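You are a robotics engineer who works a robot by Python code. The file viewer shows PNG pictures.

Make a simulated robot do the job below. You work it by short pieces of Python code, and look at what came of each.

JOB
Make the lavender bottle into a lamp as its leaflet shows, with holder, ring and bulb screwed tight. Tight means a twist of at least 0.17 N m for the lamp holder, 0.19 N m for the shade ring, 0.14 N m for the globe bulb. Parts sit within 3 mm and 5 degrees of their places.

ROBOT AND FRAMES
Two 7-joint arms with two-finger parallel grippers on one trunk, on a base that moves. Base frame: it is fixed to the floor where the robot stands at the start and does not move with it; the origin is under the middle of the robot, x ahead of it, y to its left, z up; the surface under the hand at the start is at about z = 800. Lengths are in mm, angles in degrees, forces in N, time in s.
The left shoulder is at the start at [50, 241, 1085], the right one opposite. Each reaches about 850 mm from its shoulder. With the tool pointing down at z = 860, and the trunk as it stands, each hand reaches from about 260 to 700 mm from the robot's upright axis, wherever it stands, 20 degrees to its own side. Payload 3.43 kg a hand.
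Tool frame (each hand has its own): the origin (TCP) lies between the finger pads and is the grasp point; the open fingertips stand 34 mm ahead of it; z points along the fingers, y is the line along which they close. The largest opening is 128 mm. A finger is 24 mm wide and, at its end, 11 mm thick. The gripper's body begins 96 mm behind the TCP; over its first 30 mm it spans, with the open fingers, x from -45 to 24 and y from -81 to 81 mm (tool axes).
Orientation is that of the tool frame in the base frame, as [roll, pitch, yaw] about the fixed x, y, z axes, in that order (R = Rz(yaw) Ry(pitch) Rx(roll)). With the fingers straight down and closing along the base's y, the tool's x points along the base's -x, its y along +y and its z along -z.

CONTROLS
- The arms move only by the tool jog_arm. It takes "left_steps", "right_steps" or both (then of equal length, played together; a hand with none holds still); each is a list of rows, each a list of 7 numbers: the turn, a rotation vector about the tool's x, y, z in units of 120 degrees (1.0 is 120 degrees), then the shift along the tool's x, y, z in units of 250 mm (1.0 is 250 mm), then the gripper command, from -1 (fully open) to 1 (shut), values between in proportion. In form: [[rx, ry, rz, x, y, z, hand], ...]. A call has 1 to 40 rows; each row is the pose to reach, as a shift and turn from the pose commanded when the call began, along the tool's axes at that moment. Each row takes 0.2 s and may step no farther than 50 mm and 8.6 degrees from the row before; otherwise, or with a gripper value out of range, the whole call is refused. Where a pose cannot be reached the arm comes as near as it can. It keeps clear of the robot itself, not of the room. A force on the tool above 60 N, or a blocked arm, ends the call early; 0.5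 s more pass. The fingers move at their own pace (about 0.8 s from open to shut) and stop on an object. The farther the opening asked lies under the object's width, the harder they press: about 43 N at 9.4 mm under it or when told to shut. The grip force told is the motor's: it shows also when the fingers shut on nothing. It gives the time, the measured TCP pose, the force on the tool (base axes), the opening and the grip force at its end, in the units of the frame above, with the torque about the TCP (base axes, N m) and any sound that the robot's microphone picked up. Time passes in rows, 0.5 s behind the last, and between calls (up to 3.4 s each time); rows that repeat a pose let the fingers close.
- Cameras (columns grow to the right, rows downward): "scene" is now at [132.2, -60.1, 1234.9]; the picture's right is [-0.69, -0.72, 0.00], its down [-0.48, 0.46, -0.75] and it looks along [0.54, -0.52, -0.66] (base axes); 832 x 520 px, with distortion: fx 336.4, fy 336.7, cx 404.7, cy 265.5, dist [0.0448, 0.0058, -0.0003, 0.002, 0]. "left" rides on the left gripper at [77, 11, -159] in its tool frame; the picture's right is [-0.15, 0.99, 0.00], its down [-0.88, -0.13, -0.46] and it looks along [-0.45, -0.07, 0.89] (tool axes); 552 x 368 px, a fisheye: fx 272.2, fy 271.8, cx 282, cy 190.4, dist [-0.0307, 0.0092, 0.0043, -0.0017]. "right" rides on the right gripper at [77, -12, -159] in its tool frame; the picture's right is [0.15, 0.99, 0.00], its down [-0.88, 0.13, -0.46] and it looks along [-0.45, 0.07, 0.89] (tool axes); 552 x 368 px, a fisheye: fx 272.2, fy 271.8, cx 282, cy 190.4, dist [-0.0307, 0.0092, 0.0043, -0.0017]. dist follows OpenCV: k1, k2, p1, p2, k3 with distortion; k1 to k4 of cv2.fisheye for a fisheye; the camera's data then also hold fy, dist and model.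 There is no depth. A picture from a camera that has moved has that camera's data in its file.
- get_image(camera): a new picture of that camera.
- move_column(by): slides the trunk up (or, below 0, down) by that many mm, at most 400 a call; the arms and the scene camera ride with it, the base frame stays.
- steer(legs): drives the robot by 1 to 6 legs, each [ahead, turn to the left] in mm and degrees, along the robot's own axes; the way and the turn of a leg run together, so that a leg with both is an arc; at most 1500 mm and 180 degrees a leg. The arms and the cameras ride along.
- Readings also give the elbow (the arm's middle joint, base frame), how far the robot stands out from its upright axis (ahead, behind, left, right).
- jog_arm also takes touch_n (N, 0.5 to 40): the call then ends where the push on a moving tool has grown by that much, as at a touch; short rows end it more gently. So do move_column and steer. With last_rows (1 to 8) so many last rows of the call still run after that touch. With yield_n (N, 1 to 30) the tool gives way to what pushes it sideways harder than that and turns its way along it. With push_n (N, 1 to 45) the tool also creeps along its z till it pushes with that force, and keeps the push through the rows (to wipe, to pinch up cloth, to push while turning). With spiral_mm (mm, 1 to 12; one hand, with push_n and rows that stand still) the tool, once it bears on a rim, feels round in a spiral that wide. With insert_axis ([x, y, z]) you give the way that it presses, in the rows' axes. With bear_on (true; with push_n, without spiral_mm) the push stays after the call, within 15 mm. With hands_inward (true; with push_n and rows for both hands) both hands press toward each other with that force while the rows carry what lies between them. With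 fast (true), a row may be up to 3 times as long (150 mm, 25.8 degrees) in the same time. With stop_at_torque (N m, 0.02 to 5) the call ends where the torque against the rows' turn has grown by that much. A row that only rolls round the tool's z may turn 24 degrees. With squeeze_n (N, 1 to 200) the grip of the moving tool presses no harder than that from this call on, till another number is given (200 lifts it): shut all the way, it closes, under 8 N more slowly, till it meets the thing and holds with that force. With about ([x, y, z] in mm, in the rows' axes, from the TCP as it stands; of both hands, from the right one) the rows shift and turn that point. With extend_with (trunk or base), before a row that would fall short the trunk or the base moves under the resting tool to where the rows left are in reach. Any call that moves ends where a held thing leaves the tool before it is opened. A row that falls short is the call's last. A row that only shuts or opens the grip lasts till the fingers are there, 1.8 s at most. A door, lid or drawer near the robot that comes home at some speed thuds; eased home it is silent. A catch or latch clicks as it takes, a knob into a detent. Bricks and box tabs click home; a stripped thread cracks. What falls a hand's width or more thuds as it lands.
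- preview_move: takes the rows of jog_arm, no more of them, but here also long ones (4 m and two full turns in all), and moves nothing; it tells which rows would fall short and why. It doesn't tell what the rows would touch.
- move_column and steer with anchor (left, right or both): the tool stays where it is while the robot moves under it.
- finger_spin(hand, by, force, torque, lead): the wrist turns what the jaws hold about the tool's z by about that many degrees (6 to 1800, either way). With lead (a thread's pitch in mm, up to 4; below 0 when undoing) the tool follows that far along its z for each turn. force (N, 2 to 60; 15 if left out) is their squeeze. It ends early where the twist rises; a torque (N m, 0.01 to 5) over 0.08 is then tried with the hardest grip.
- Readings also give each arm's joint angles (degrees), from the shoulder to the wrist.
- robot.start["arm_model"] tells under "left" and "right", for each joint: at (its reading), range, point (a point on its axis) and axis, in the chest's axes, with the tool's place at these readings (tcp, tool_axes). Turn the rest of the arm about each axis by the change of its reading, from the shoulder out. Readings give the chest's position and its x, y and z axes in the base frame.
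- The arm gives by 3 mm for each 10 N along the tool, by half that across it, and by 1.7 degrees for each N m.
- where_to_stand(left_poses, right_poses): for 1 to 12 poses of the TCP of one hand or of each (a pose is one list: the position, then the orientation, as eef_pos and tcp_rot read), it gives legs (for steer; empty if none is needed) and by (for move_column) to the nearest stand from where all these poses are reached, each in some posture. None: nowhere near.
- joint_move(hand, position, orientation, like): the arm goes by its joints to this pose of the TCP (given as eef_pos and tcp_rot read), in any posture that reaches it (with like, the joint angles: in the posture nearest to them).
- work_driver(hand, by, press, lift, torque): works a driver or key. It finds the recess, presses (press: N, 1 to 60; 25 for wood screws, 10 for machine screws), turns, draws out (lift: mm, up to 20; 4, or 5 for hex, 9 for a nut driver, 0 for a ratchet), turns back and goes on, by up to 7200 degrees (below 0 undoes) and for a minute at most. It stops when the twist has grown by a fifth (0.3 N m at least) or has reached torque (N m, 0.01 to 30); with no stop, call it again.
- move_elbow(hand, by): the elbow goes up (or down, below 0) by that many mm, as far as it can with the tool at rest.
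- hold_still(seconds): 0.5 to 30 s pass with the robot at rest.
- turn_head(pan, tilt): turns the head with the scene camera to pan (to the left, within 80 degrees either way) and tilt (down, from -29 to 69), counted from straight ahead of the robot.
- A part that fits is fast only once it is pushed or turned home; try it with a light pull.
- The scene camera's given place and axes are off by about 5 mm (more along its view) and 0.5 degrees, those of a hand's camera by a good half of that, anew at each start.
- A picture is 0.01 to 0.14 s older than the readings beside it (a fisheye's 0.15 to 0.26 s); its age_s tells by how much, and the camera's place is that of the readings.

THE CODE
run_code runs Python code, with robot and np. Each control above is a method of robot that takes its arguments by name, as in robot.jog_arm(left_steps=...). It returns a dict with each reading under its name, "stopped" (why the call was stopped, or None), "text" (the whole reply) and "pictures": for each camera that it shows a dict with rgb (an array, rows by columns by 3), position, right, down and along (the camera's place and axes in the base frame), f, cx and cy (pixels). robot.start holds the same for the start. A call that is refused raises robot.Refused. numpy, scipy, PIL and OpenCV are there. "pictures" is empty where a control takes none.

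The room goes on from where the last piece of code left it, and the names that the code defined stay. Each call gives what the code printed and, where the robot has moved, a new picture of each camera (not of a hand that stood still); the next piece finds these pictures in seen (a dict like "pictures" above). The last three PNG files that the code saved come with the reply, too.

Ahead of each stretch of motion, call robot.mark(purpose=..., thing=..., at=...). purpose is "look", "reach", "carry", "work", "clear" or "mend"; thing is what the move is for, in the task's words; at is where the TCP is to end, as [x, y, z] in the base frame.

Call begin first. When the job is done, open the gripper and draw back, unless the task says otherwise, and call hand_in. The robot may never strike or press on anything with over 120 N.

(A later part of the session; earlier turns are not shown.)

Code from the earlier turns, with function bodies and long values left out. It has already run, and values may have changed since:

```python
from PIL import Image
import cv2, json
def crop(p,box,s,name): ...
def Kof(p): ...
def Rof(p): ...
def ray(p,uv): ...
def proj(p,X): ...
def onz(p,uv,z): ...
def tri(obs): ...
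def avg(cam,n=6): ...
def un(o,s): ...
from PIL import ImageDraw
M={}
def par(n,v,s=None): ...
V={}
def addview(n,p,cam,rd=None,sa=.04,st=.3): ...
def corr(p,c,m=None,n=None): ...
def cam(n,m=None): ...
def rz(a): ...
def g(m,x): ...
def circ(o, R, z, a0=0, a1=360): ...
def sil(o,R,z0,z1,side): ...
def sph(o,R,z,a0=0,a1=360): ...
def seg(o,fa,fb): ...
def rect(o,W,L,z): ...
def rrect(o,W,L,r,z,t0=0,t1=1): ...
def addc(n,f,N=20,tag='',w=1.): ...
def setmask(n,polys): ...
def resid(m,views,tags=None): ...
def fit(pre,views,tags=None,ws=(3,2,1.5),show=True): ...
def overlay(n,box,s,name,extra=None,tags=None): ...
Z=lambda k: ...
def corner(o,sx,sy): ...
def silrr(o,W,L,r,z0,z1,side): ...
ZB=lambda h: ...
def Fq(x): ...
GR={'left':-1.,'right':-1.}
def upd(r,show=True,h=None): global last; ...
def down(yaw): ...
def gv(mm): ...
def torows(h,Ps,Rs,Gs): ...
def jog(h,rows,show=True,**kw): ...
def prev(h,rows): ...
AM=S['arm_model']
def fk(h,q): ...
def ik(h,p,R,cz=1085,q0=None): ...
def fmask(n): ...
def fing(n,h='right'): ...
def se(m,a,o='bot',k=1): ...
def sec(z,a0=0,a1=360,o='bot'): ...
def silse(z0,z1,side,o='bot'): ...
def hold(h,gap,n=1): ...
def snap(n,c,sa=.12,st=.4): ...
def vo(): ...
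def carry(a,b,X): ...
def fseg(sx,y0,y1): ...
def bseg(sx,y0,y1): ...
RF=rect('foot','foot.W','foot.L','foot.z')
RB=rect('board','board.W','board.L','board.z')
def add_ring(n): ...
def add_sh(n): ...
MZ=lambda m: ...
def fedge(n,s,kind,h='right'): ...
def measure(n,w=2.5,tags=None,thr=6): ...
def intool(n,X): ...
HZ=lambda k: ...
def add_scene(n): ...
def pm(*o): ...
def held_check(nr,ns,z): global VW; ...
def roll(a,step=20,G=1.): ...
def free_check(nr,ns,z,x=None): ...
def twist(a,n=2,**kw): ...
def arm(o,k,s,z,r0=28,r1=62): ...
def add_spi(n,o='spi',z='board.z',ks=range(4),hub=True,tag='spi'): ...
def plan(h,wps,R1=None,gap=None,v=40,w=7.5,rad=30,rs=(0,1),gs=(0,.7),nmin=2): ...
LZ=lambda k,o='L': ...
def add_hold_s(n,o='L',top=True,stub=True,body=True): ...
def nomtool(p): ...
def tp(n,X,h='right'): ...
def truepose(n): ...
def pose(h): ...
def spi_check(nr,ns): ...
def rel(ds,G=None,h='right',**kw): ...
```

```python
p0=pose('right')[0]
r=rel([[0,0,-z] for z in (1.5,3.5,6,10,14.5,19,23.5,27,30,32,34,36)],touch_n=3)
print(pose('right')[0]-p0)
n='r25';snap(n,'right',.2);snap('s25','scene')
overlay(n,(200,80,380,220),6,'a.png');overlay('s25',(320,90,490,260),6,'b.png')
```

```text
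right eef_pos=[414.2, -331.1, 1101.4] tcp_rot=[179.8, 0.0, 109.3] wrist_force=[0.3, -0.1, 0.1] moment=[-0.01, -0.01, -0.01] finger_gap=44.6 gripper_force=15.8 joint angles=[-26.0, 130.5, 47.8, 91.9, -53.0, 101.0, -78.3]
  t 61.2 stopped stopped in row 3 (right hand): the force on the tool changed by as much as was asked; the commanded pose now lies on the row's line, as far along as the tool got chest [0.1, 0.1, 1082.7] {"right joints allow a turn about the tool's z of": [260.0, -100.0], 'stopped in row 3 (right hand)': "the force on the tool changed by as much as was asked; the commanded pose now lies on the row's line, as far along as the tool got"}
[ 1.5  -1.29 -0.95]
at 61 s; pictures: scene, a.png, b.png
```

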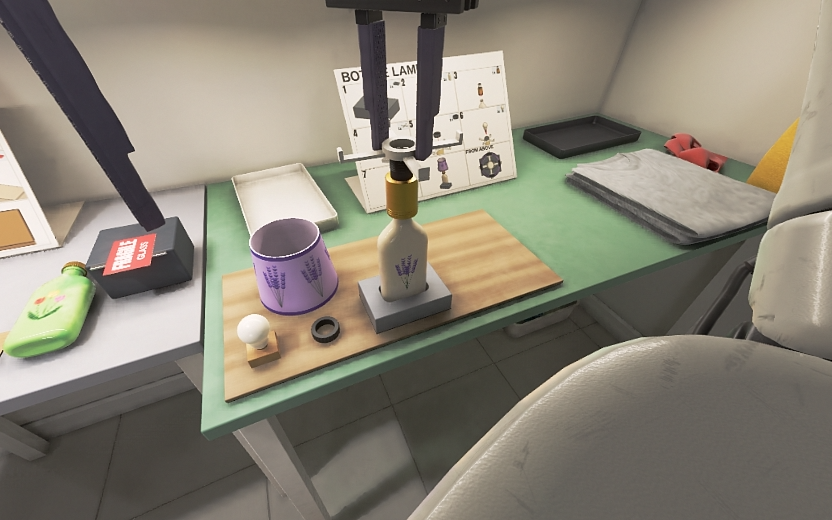

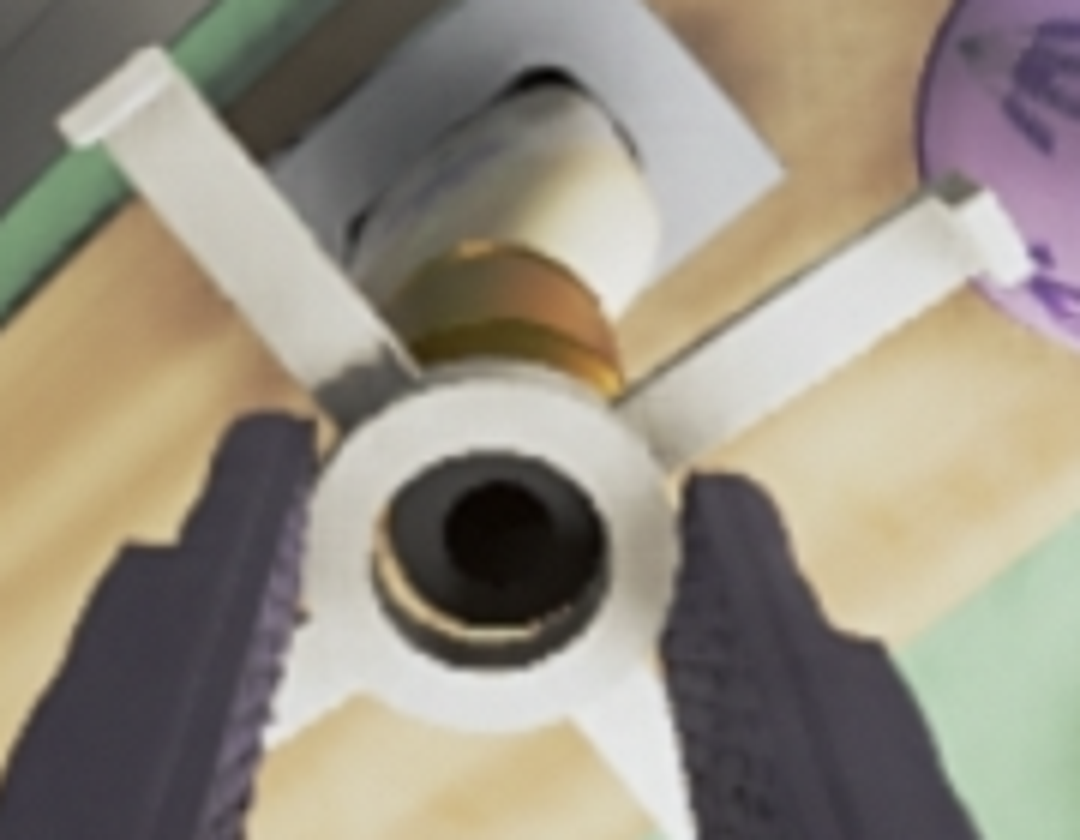

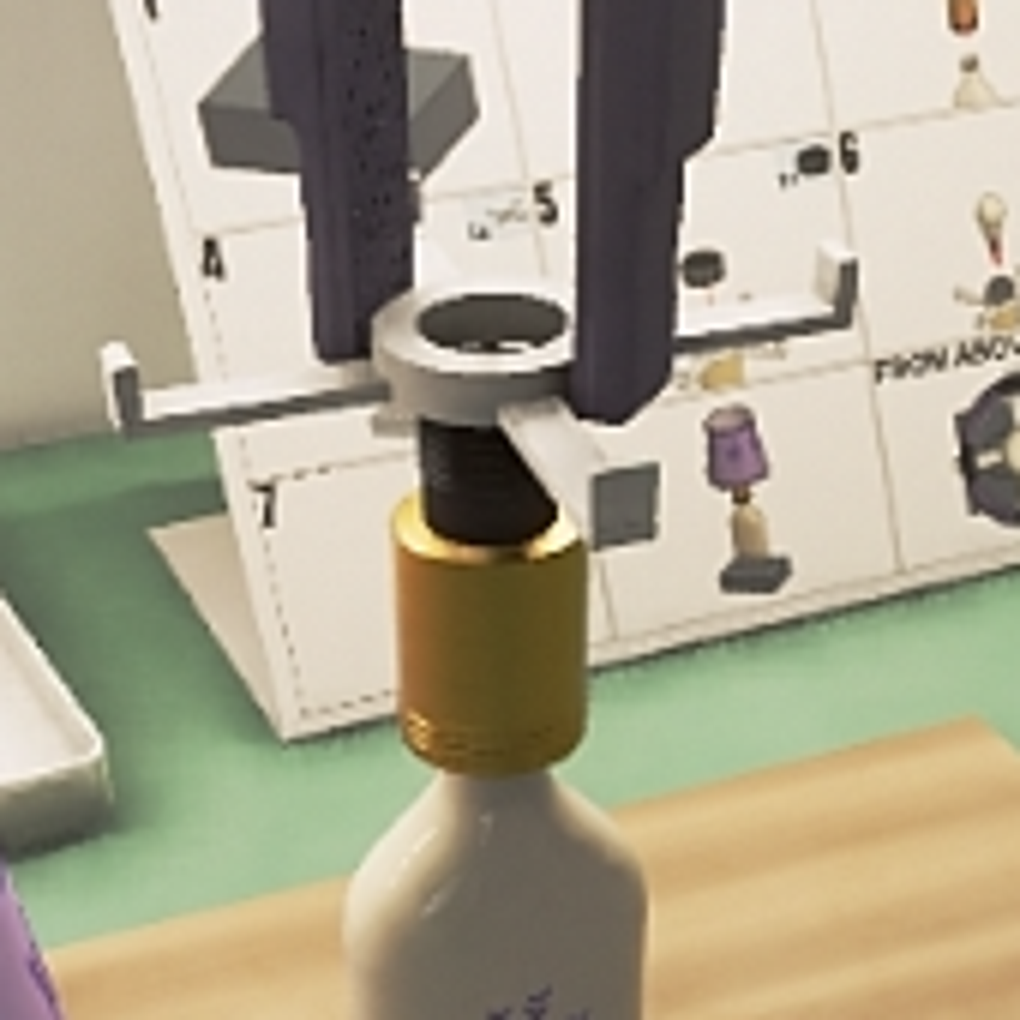

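```python
def ortho(n,c,z,half=22,s=20,name='a.png',rings=()):
    xs=np.arange(-half,half,1/s);X,Y=np.meshgrid(xs,-xs)
    u=proj(cam(n),np.c_[c[0]+X.ravel(),c[1]+Y.ravel(),np.full(X.size,z)]).astype(np.float32).reshape(*X.shape,2)
    im=Image.fromarray(cv2.remap(V[n]['p']['rgb'],u[...,0],u[...,1],cv2.INTER_CUBIC));d=ImageDraw.Draw(im)
    for r in rings:
        x,y,rr=r if hasattr(r,'__len__') else (0,0,r)
        d.ellipse([(half+x-rr)*s,(half-y-rr)*s,(half+x+rr)*s,(half-y+rr)*s],outline=(255,0,0))
    if name: im.save(name)
    return im
d=spi_check('r25','s25')
zt=M['L.z']+M['hold.h2']
ims=[ortho(n,[M['L.x'],M['L.y']],zt,20,14,None,[7,13.8,15]) for n in ('r22','r24','r25')]
Image.fromarray(np.hstack(ims)).save('a.png')
```

```text
cost 20.0 n 458 | hr25.x=417.15±0.31, hr25.y=-331.54±0.30, hr25.z=1063.97±0.36, hr25.a=63.47±0.29
to go [-0.2   0.97  1.88] [ 417.21 -331.55 1101.63]
at 61 s; pictures: a.png
```

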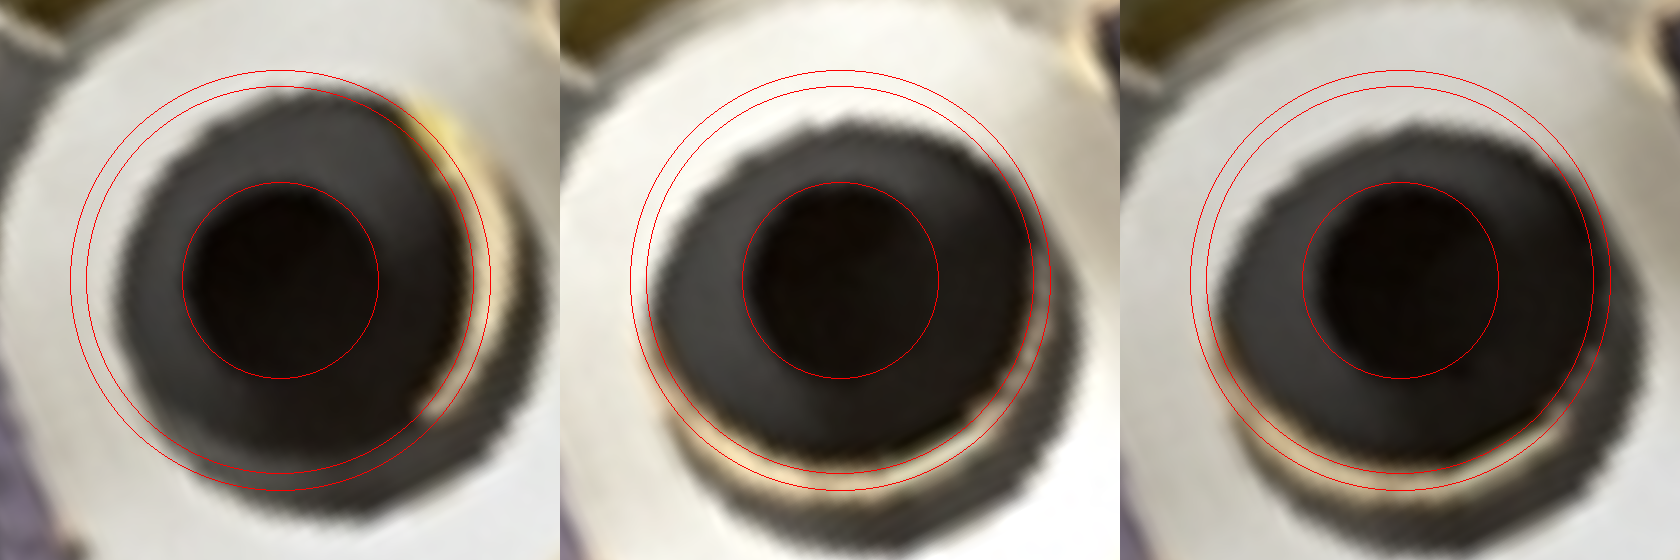

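```python
r=rel([[.6,.85,.4]]*4)
snap('r26','right',.2);snap('s26','scene');d=spi_check('r26','s26')
ortho('r26',[M['L.x'],M['L.y']],zt,20,16,'a.png',[7,13.8,15]);
```

```text
right eef_pos=[414.3, -331.0, 1101.4] tcp_rot=[179.8, 0.0, 109.3] wrist_force=[0.5, -0.6, -0.7] moment=[0.01, -0.01, -0.01] finger_gap=44.6 gripper_force=15.4 joint angles=[-26.0, 130.5, 47.8, 91.9, -53.0, 101.0, -78.3]
  t 62.1 stopped None chest [0.2, 0.1, 1082.7] {'left_mean force': [-0.01, -0.01, -0.19], 'right_mean force': [0.18, 0.16, 0.32], "right joints allow a turn about the tool's z of": [260.0, -100.0]}
cost 21.0 n 462 | hr26.x=416.99±0.31, hr26.y=-331.46±0.29, hr26.z=1064.03±0.35, hr26.a=63.48±0.29
to go [-0.04  0.89  1.82] [ 417.33 -331.47 1101.65]
at 62 s; pictures: scene, a.png
```

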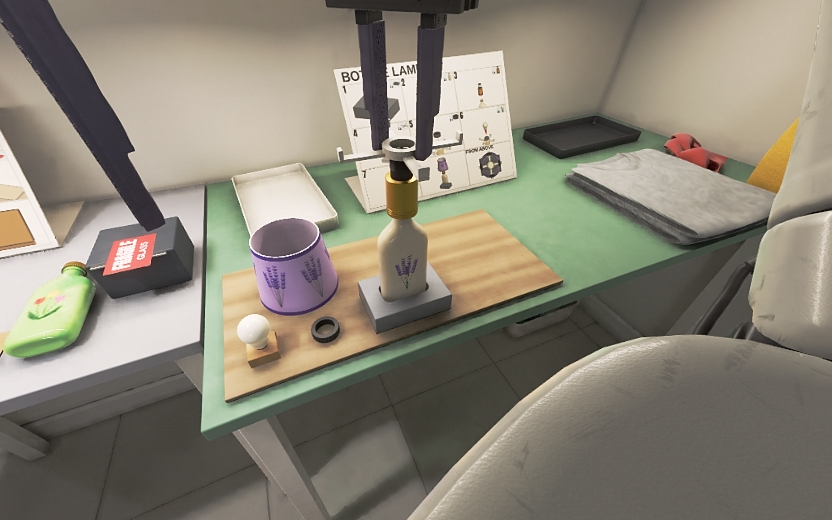

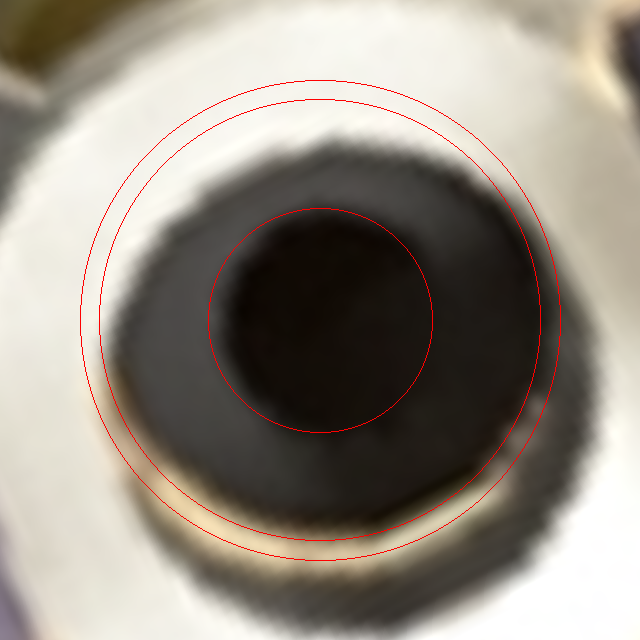

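```python
p0=pose('right')[0]
r=rel([[-.2,0,-z] for z in (-2.5,-1,1,3,6,10,14.5,19,23.5,27,29.5,31.5,33.5,35.5)],touch_n=3)
print(pose('right')[0]-p0)
n='r27';snap(n,'right',.2);snap('s27','scene')
overlay(n,(200,80,380,220),6,'a.png');overlay('s27',(320,90,490,260),6,'b.png')
```

```text
right eef_pos=[414.7, -329.5, 1070.0] tcp_rot=[179.8, 0.0, 109.3] wrist_force=[-0.5, 0.3, 0.2] moment=[0.03, 0.0, -0.02] finger_gap=44.6 gripper_force=15.6 joint angles=[-27.0, 128.6, 46.1, 96.2, -54.8, 97.1, -77.0]
  t 65.4 stopped stopped in row 14 (right hand): the force on the tool changed by as much as was asked; the commanded pose now lies on the row's line, as far along as the tool got chest [0.1, 0.1, 1082.7] {"right joints allow a turn about the tool's z of": [260.0, -100.0], 'stopped in row 14 (right hand)': "the force on the tool changed by as much as was asked; the commanded pose now lies on the row's line, as far along as the tool got"}
[ -0.93   1.86 -30.78]
at 65 s; pictures: scene, right, a.png, b.png
```

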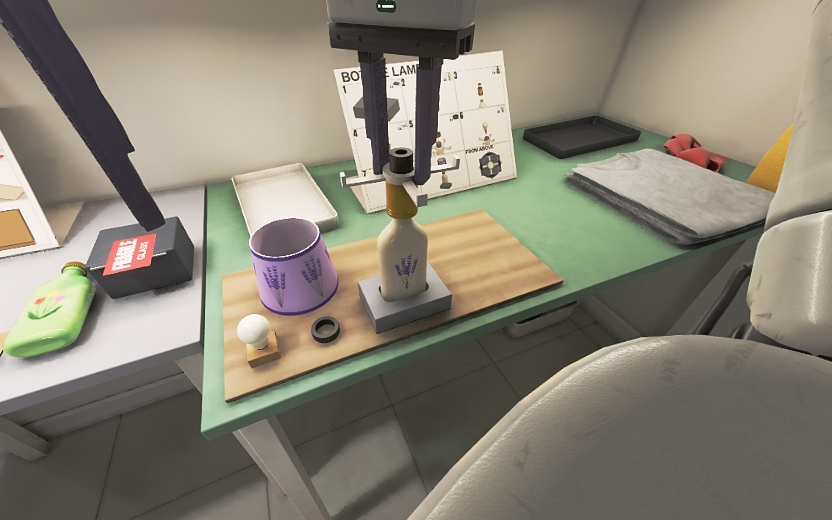

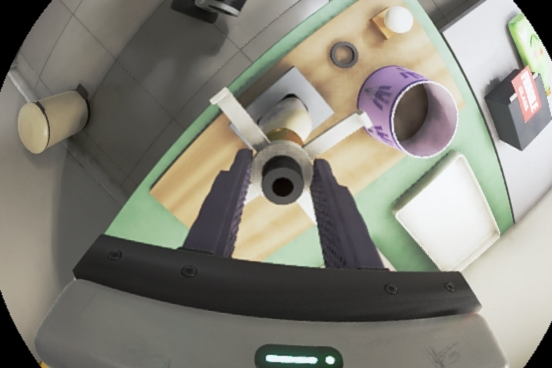

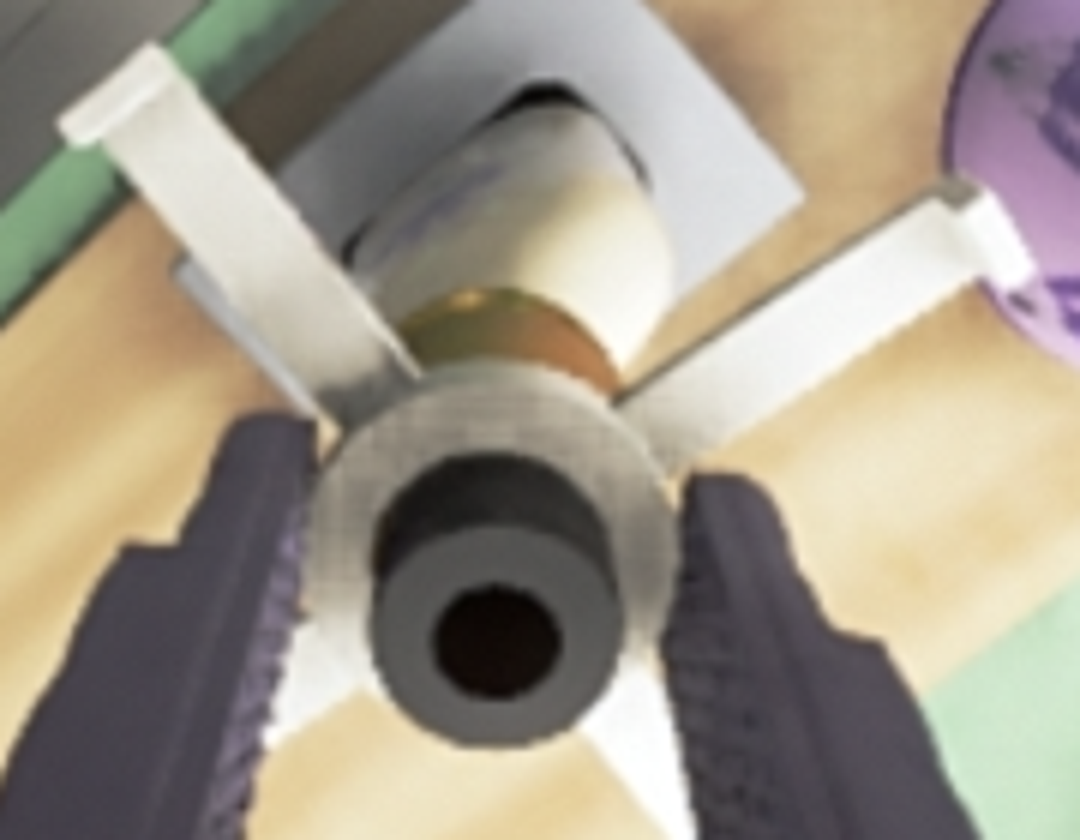

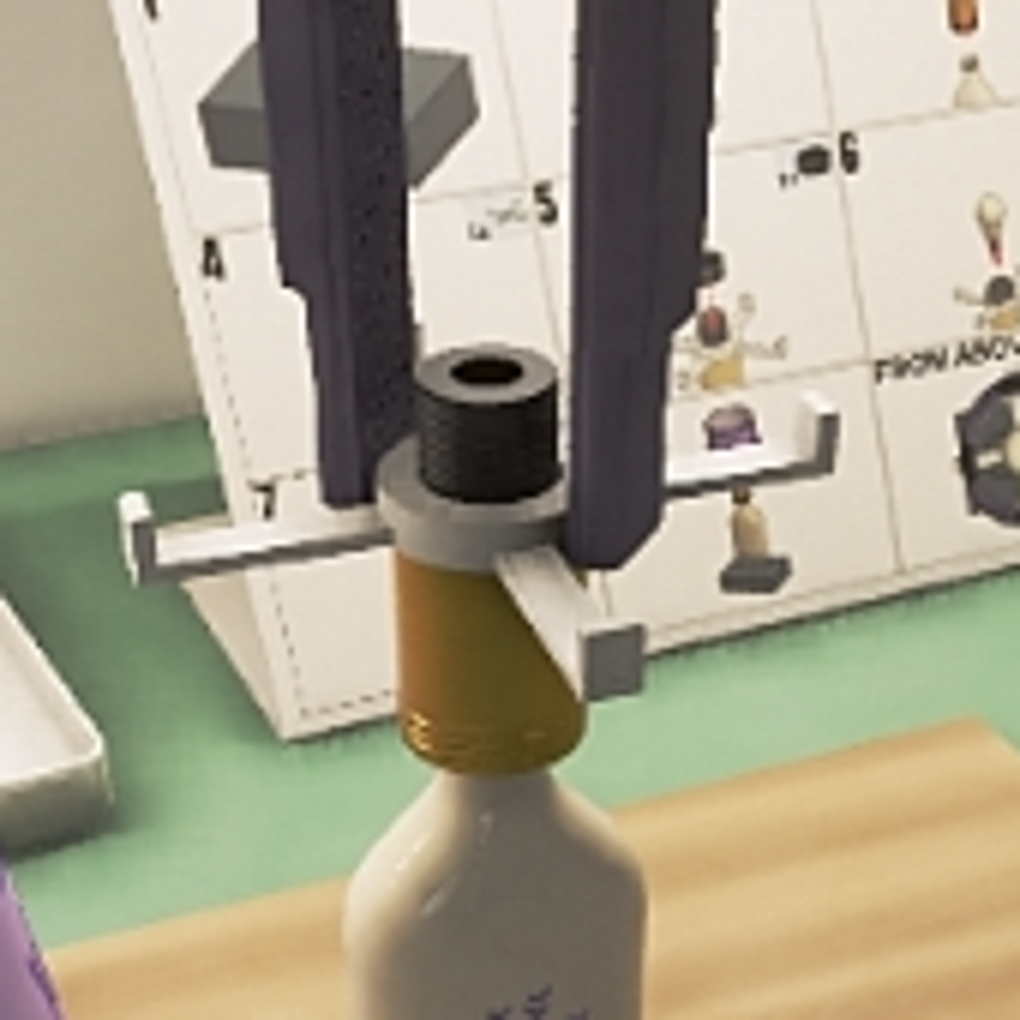

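```python
def lamp_pts(top=1066,bulb=False):
    c=np.array([417,-330.5]);P=[]
    for k in range(4):
        for r in np.linspace(20,76,8): P.append([*(c+r*np.array([np.cos(np.radians(63.5+90*k)),np.sin(np.radians(63.5+90*k))])),1050 if r>70 else 1038])
    for a in np.radians(np.arange(0,360,45)): P.append([c[0]+20*np.cos(a),c[1]+20*np.sin(a),top])
    return np.array(P)
def segd(P,a,b):
    t=np.clip((P-a)@(b-a)/((b-a)@(b-a)),0,1);return np.linalg.norm(P-(a+t[:,None]*(b-a)),axis=1).min()
def family(p,yaw,cz,base=(0,0,0),N=40,h='right'):
    rng=np.random.default_rng(0);lo,hi=np.array(AM[h]['range']).T;out=[]
    B=rz(base[2]);pb=B.T@(np.array(p,float)-[base[0],base[1],0])
    for i in range(N):
        q,e,_=ik(h,pb,down(yaw-base[2]),cz,rng.uniform(lo,hi))
        if e<3:
            pts=(fk(h,q)[2]+[0,0,cz])@B.T+[base[0],base[1],0];out.append((q,pts[3].round(),round(segd(lamp_pts(),pts[3],pts[5]))))
    return sorted(out,key=lambda o:o[1][2])
for cz in (1083,1150):
    print('ring',cz)
    for o in family([455.4,-201,843],100,cz,N=30):
        if o[0][5]>0: print(*o)
rows=plan('right',[[417,-330.5,1125],[462,-180,1125],[462,-180,900],[455.4,-201,865]],100,54)
prev('right',rows)
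def armov(n,name,box,s):
    rd=V[n]['rd'];x,R,pts=fk('right',rd['right_joint angles']);pts=pts+rd['chest position'];x=x+rd['chest position']
    E=[np.linspace(pts[3],pts[5],20),np.linspace(pts[5],x,20)]
    a=np.linspace(0,2*np.pi,50)
    for z,r in [(-150,40),(-190,40),(-210,60)]: E.append(x+np.c_[r*np.cos(a),r*np.sin(a),np.full(50,z)]@R.T)
    overlay(n,box,s,name,E,tags=['none'])
armov('s6','a.png',(280,0,720,300),3.5);armov('s19','b.png',(380,0,800,270),3.5);armov('s8','c.png',(480,0,832,260),4)
```

```text
ring 1083
[  60.   37.  -52.  104. -109.  113.  -45.] [ 279. -415.  965.] 17
[  60.   37.  -52.  104. -109.  113.  -45.] [ 279. -415.  965.] 17
[  73.   43.  -69.  104. -100.  102.  -42.] [ 281. -439. 1020.] 13
[ 77.  44. -74. 104. -97.  99. -42.] [ 282. -443. 1035.] 21
[ 95.  45. -97. 104. -88.  86. -41.] [ 283. -446. 1101.] 33
[-64. 141.  55. 104. -74.  69. -44.] [ 281. -423. 1183.] 56
[-64. 141.  55. 104. -74.  69. -44.] [ 281. -423. 1183.] 56
[-63. 142.  53. 104. -73.  67. -45.] [ 282. -419. 1188.] 56
[ 129.   28. -145.  104.  -58.   54.  -52.] [ 277. -377. 1246.] 63
ring 1150
[  46.   32.  -43.  102. -124.  113.  -53.] [ 254. -394.  973.] 12
[  46.   32.  -43.  102. -124.  113.  -53.] [ 254. -394.  973.] 12
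[  46.   33.  -43.  102. -124.  113.  -53.] [ 253. -399.  975.] 10
[  64.   42.  -68.  102. -108.   97.  -45.] [ 271. -435. 1050.] 29
[  71.   44.  -78.  102. -104.   92.  -43.] [ 275. -442. 1077.] 28
[  89.   44. -102.  102.  -93.   78.  -41.] [ 286. -442. 1142.] 43
[ 110.   36. -131.  102.  -78.   59.  -43.] [ 298. -411. 1226.] 57
[ 119.   27. -145.  102.  -66.   48.  -47.] [ 304. -372. 1272.] 65
14 rows: right hand would fall short: row 6 (row 6: joint 2 at its end (1 is at the shoulder); short by 7.0 mm and 0.0 degrees; another posture of the arm reaches the last pose; with extend_with the robot looks for a place from which the rows are in reach)
at 65 s; pictures: scene, a.png, b.png, c.png
```

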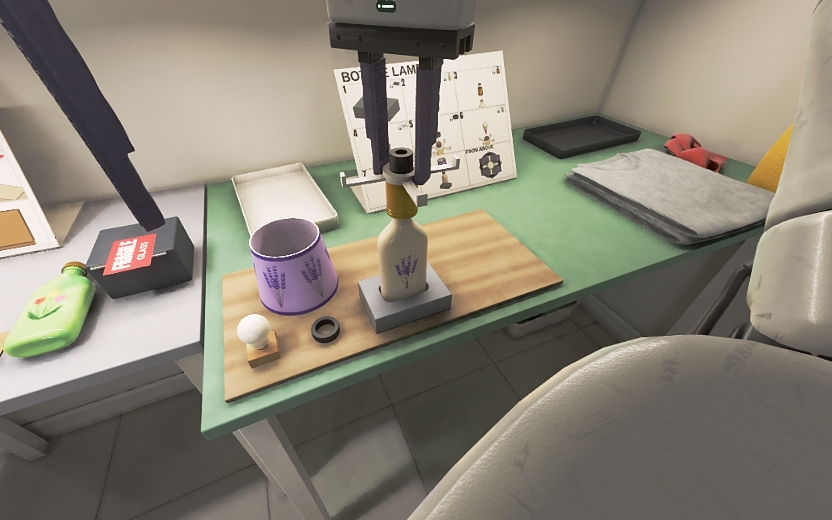

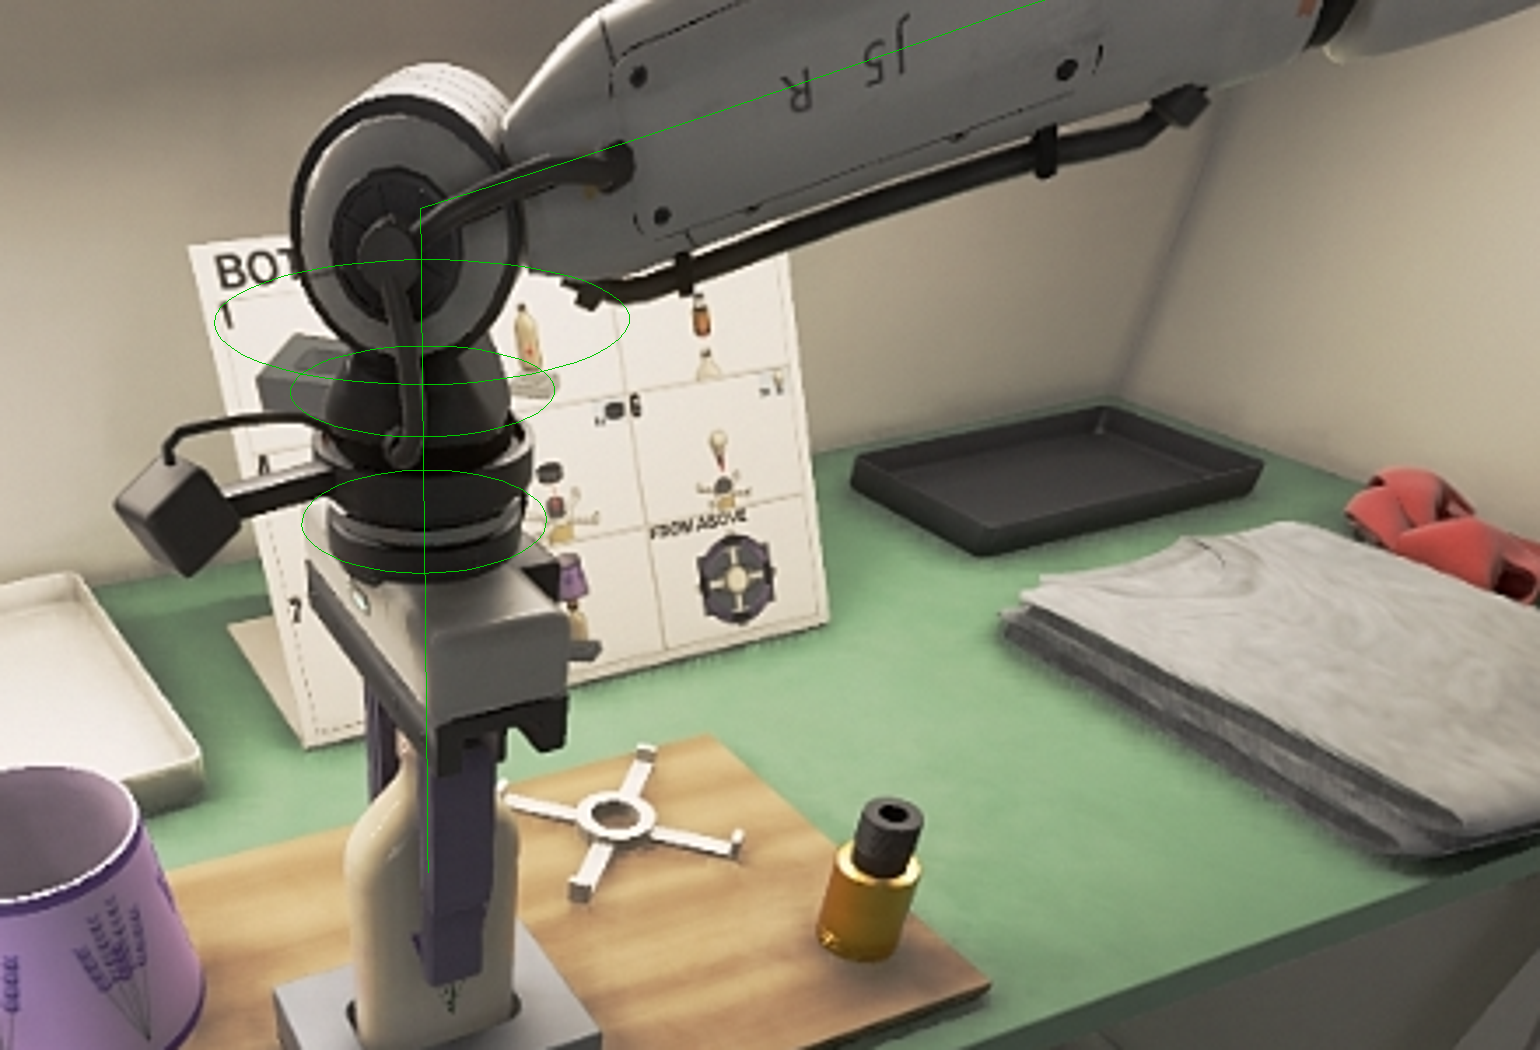

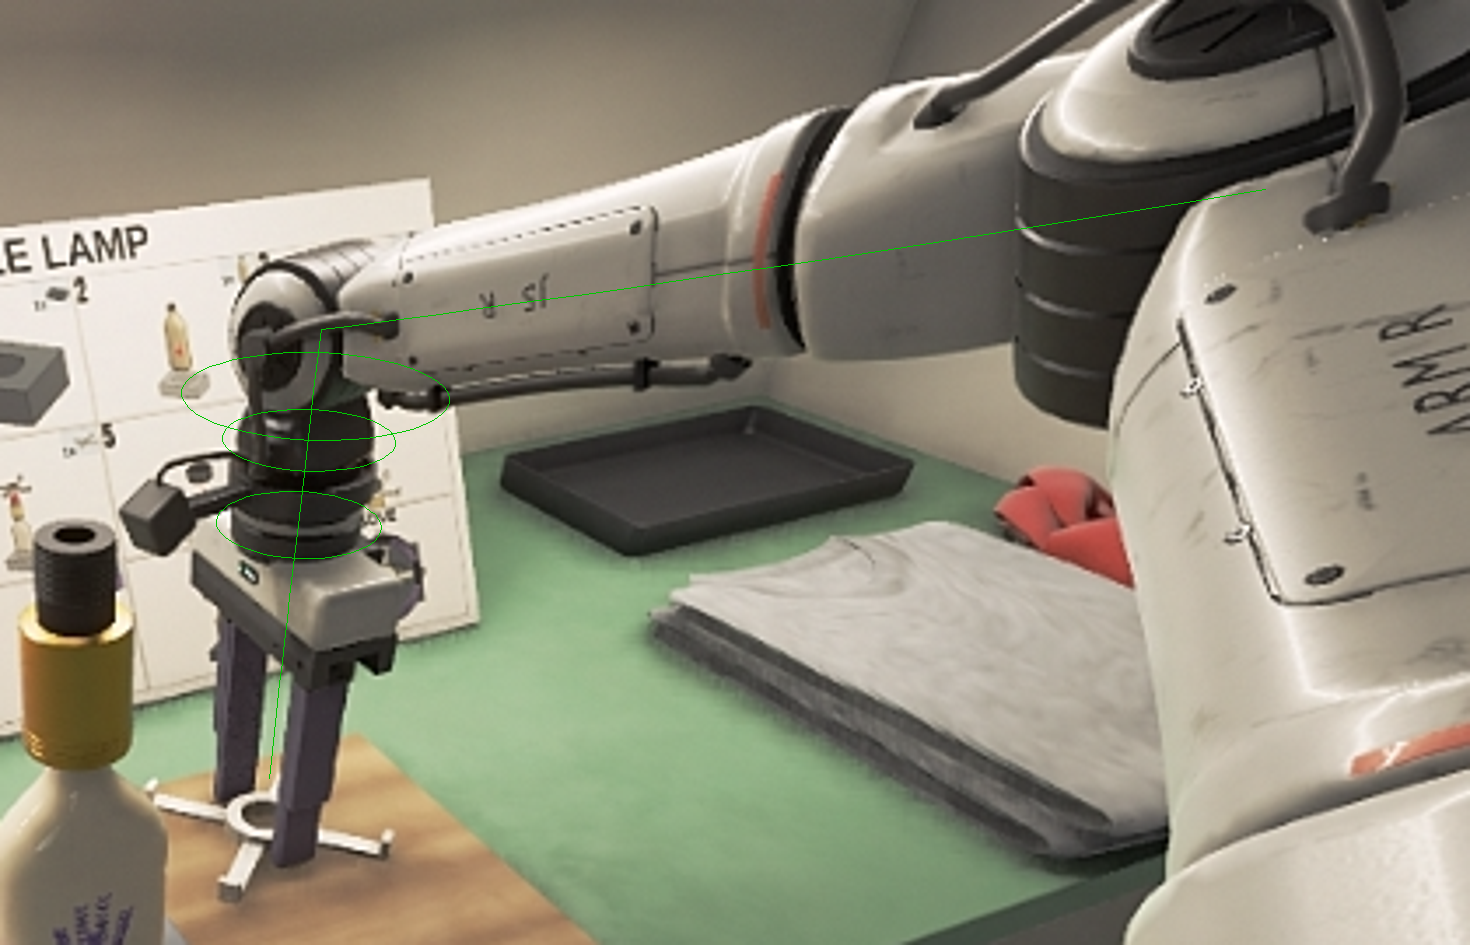

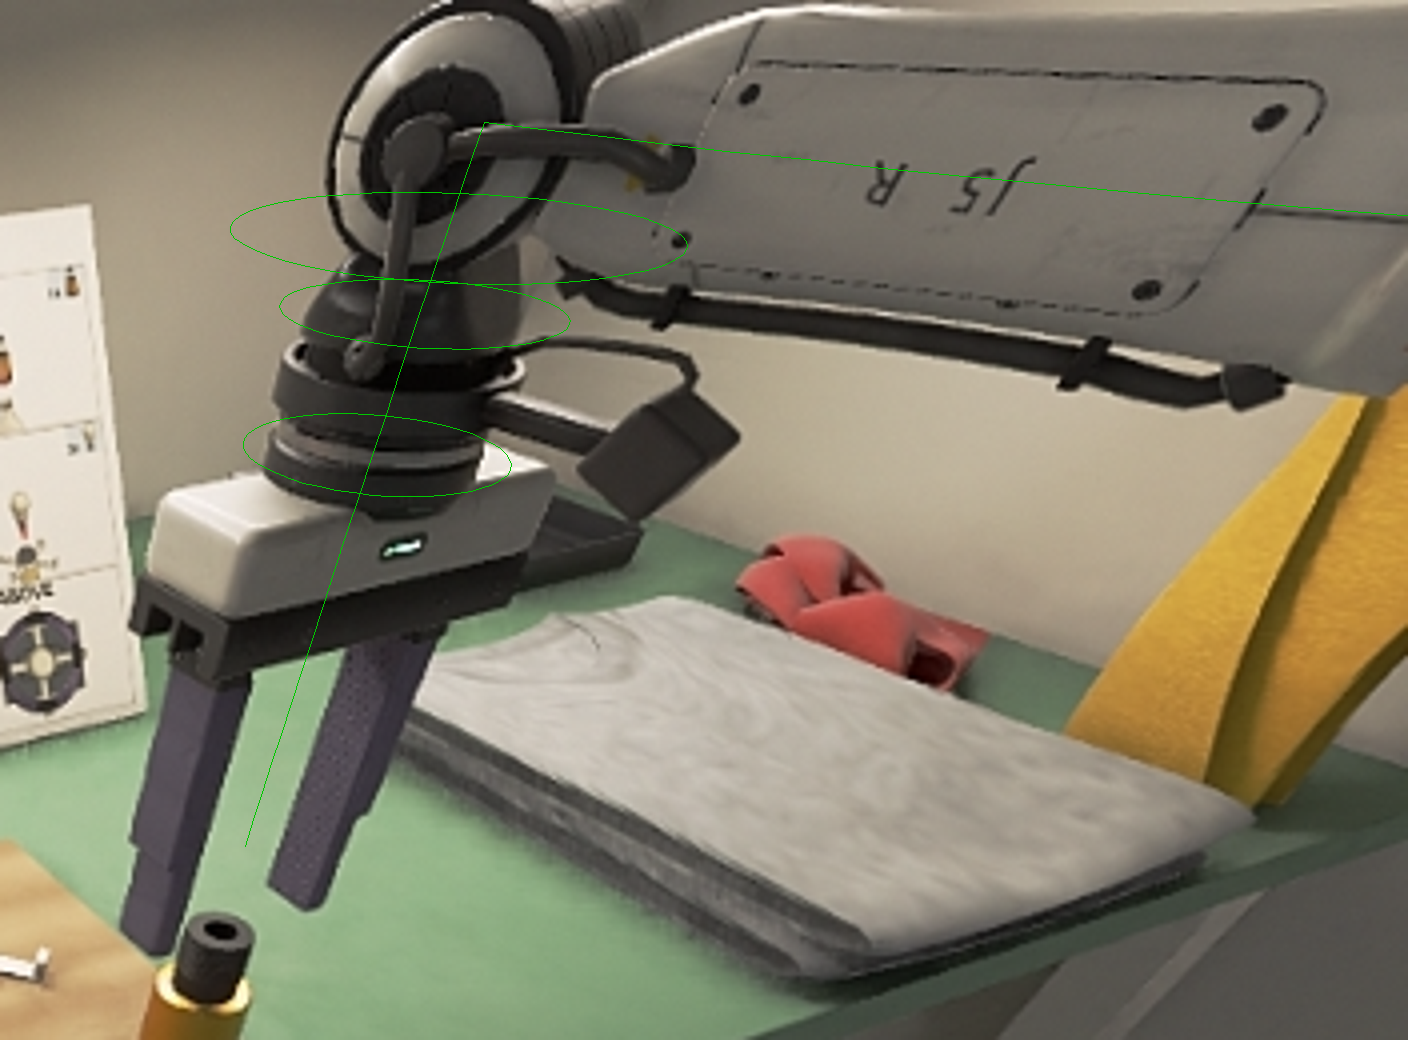

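```python
PS=[[455,-201,843,180,0,95],[417,-330.5,1085,180,0,100],[417,-330.5,1160,180,0,100],[488,-116,880,180,0,110],[572,-224,923,180,0,100]]
print('R',robot.where_to_stand(right_poses=PS)['text'])
print('L',robot.where_to_stand(left_poses=PS)['text'])
PS2=PS+[[417,-330.5,1255,180,0,100]]
print('R',robot.where_to_stand(right_poses=PS2)['text'])
print('L',robot.where_to_stand(left_poses=PS2)['text'])
ims=[ortho(n,[150,0],z,600,.6,None,[(-150,0,280),(-150,0,350),(-150,0,420)]) for n,z in (('l0',0),('r11',0),('r14',0),('r1',0))]
Image.fromarray(np.vstack([np.hstack(ims[:2]),np.hstack(ims[2:])])).save('a.png')
```

```text
R legs: [[75.0, 0.0]]
by: 0.0
L legs: [[0.0, -56.3], [270.4, 0.0], [0.0, 56.3]]
by: 100.0
R legs: [[75.0, 0.0]]
by: 100.0
L legs: [[0.0, -56.3], [270.4, 0.0], [0.0, 56.3]]
by: 100.0
at 65 s; pictures: scene, a.png
```

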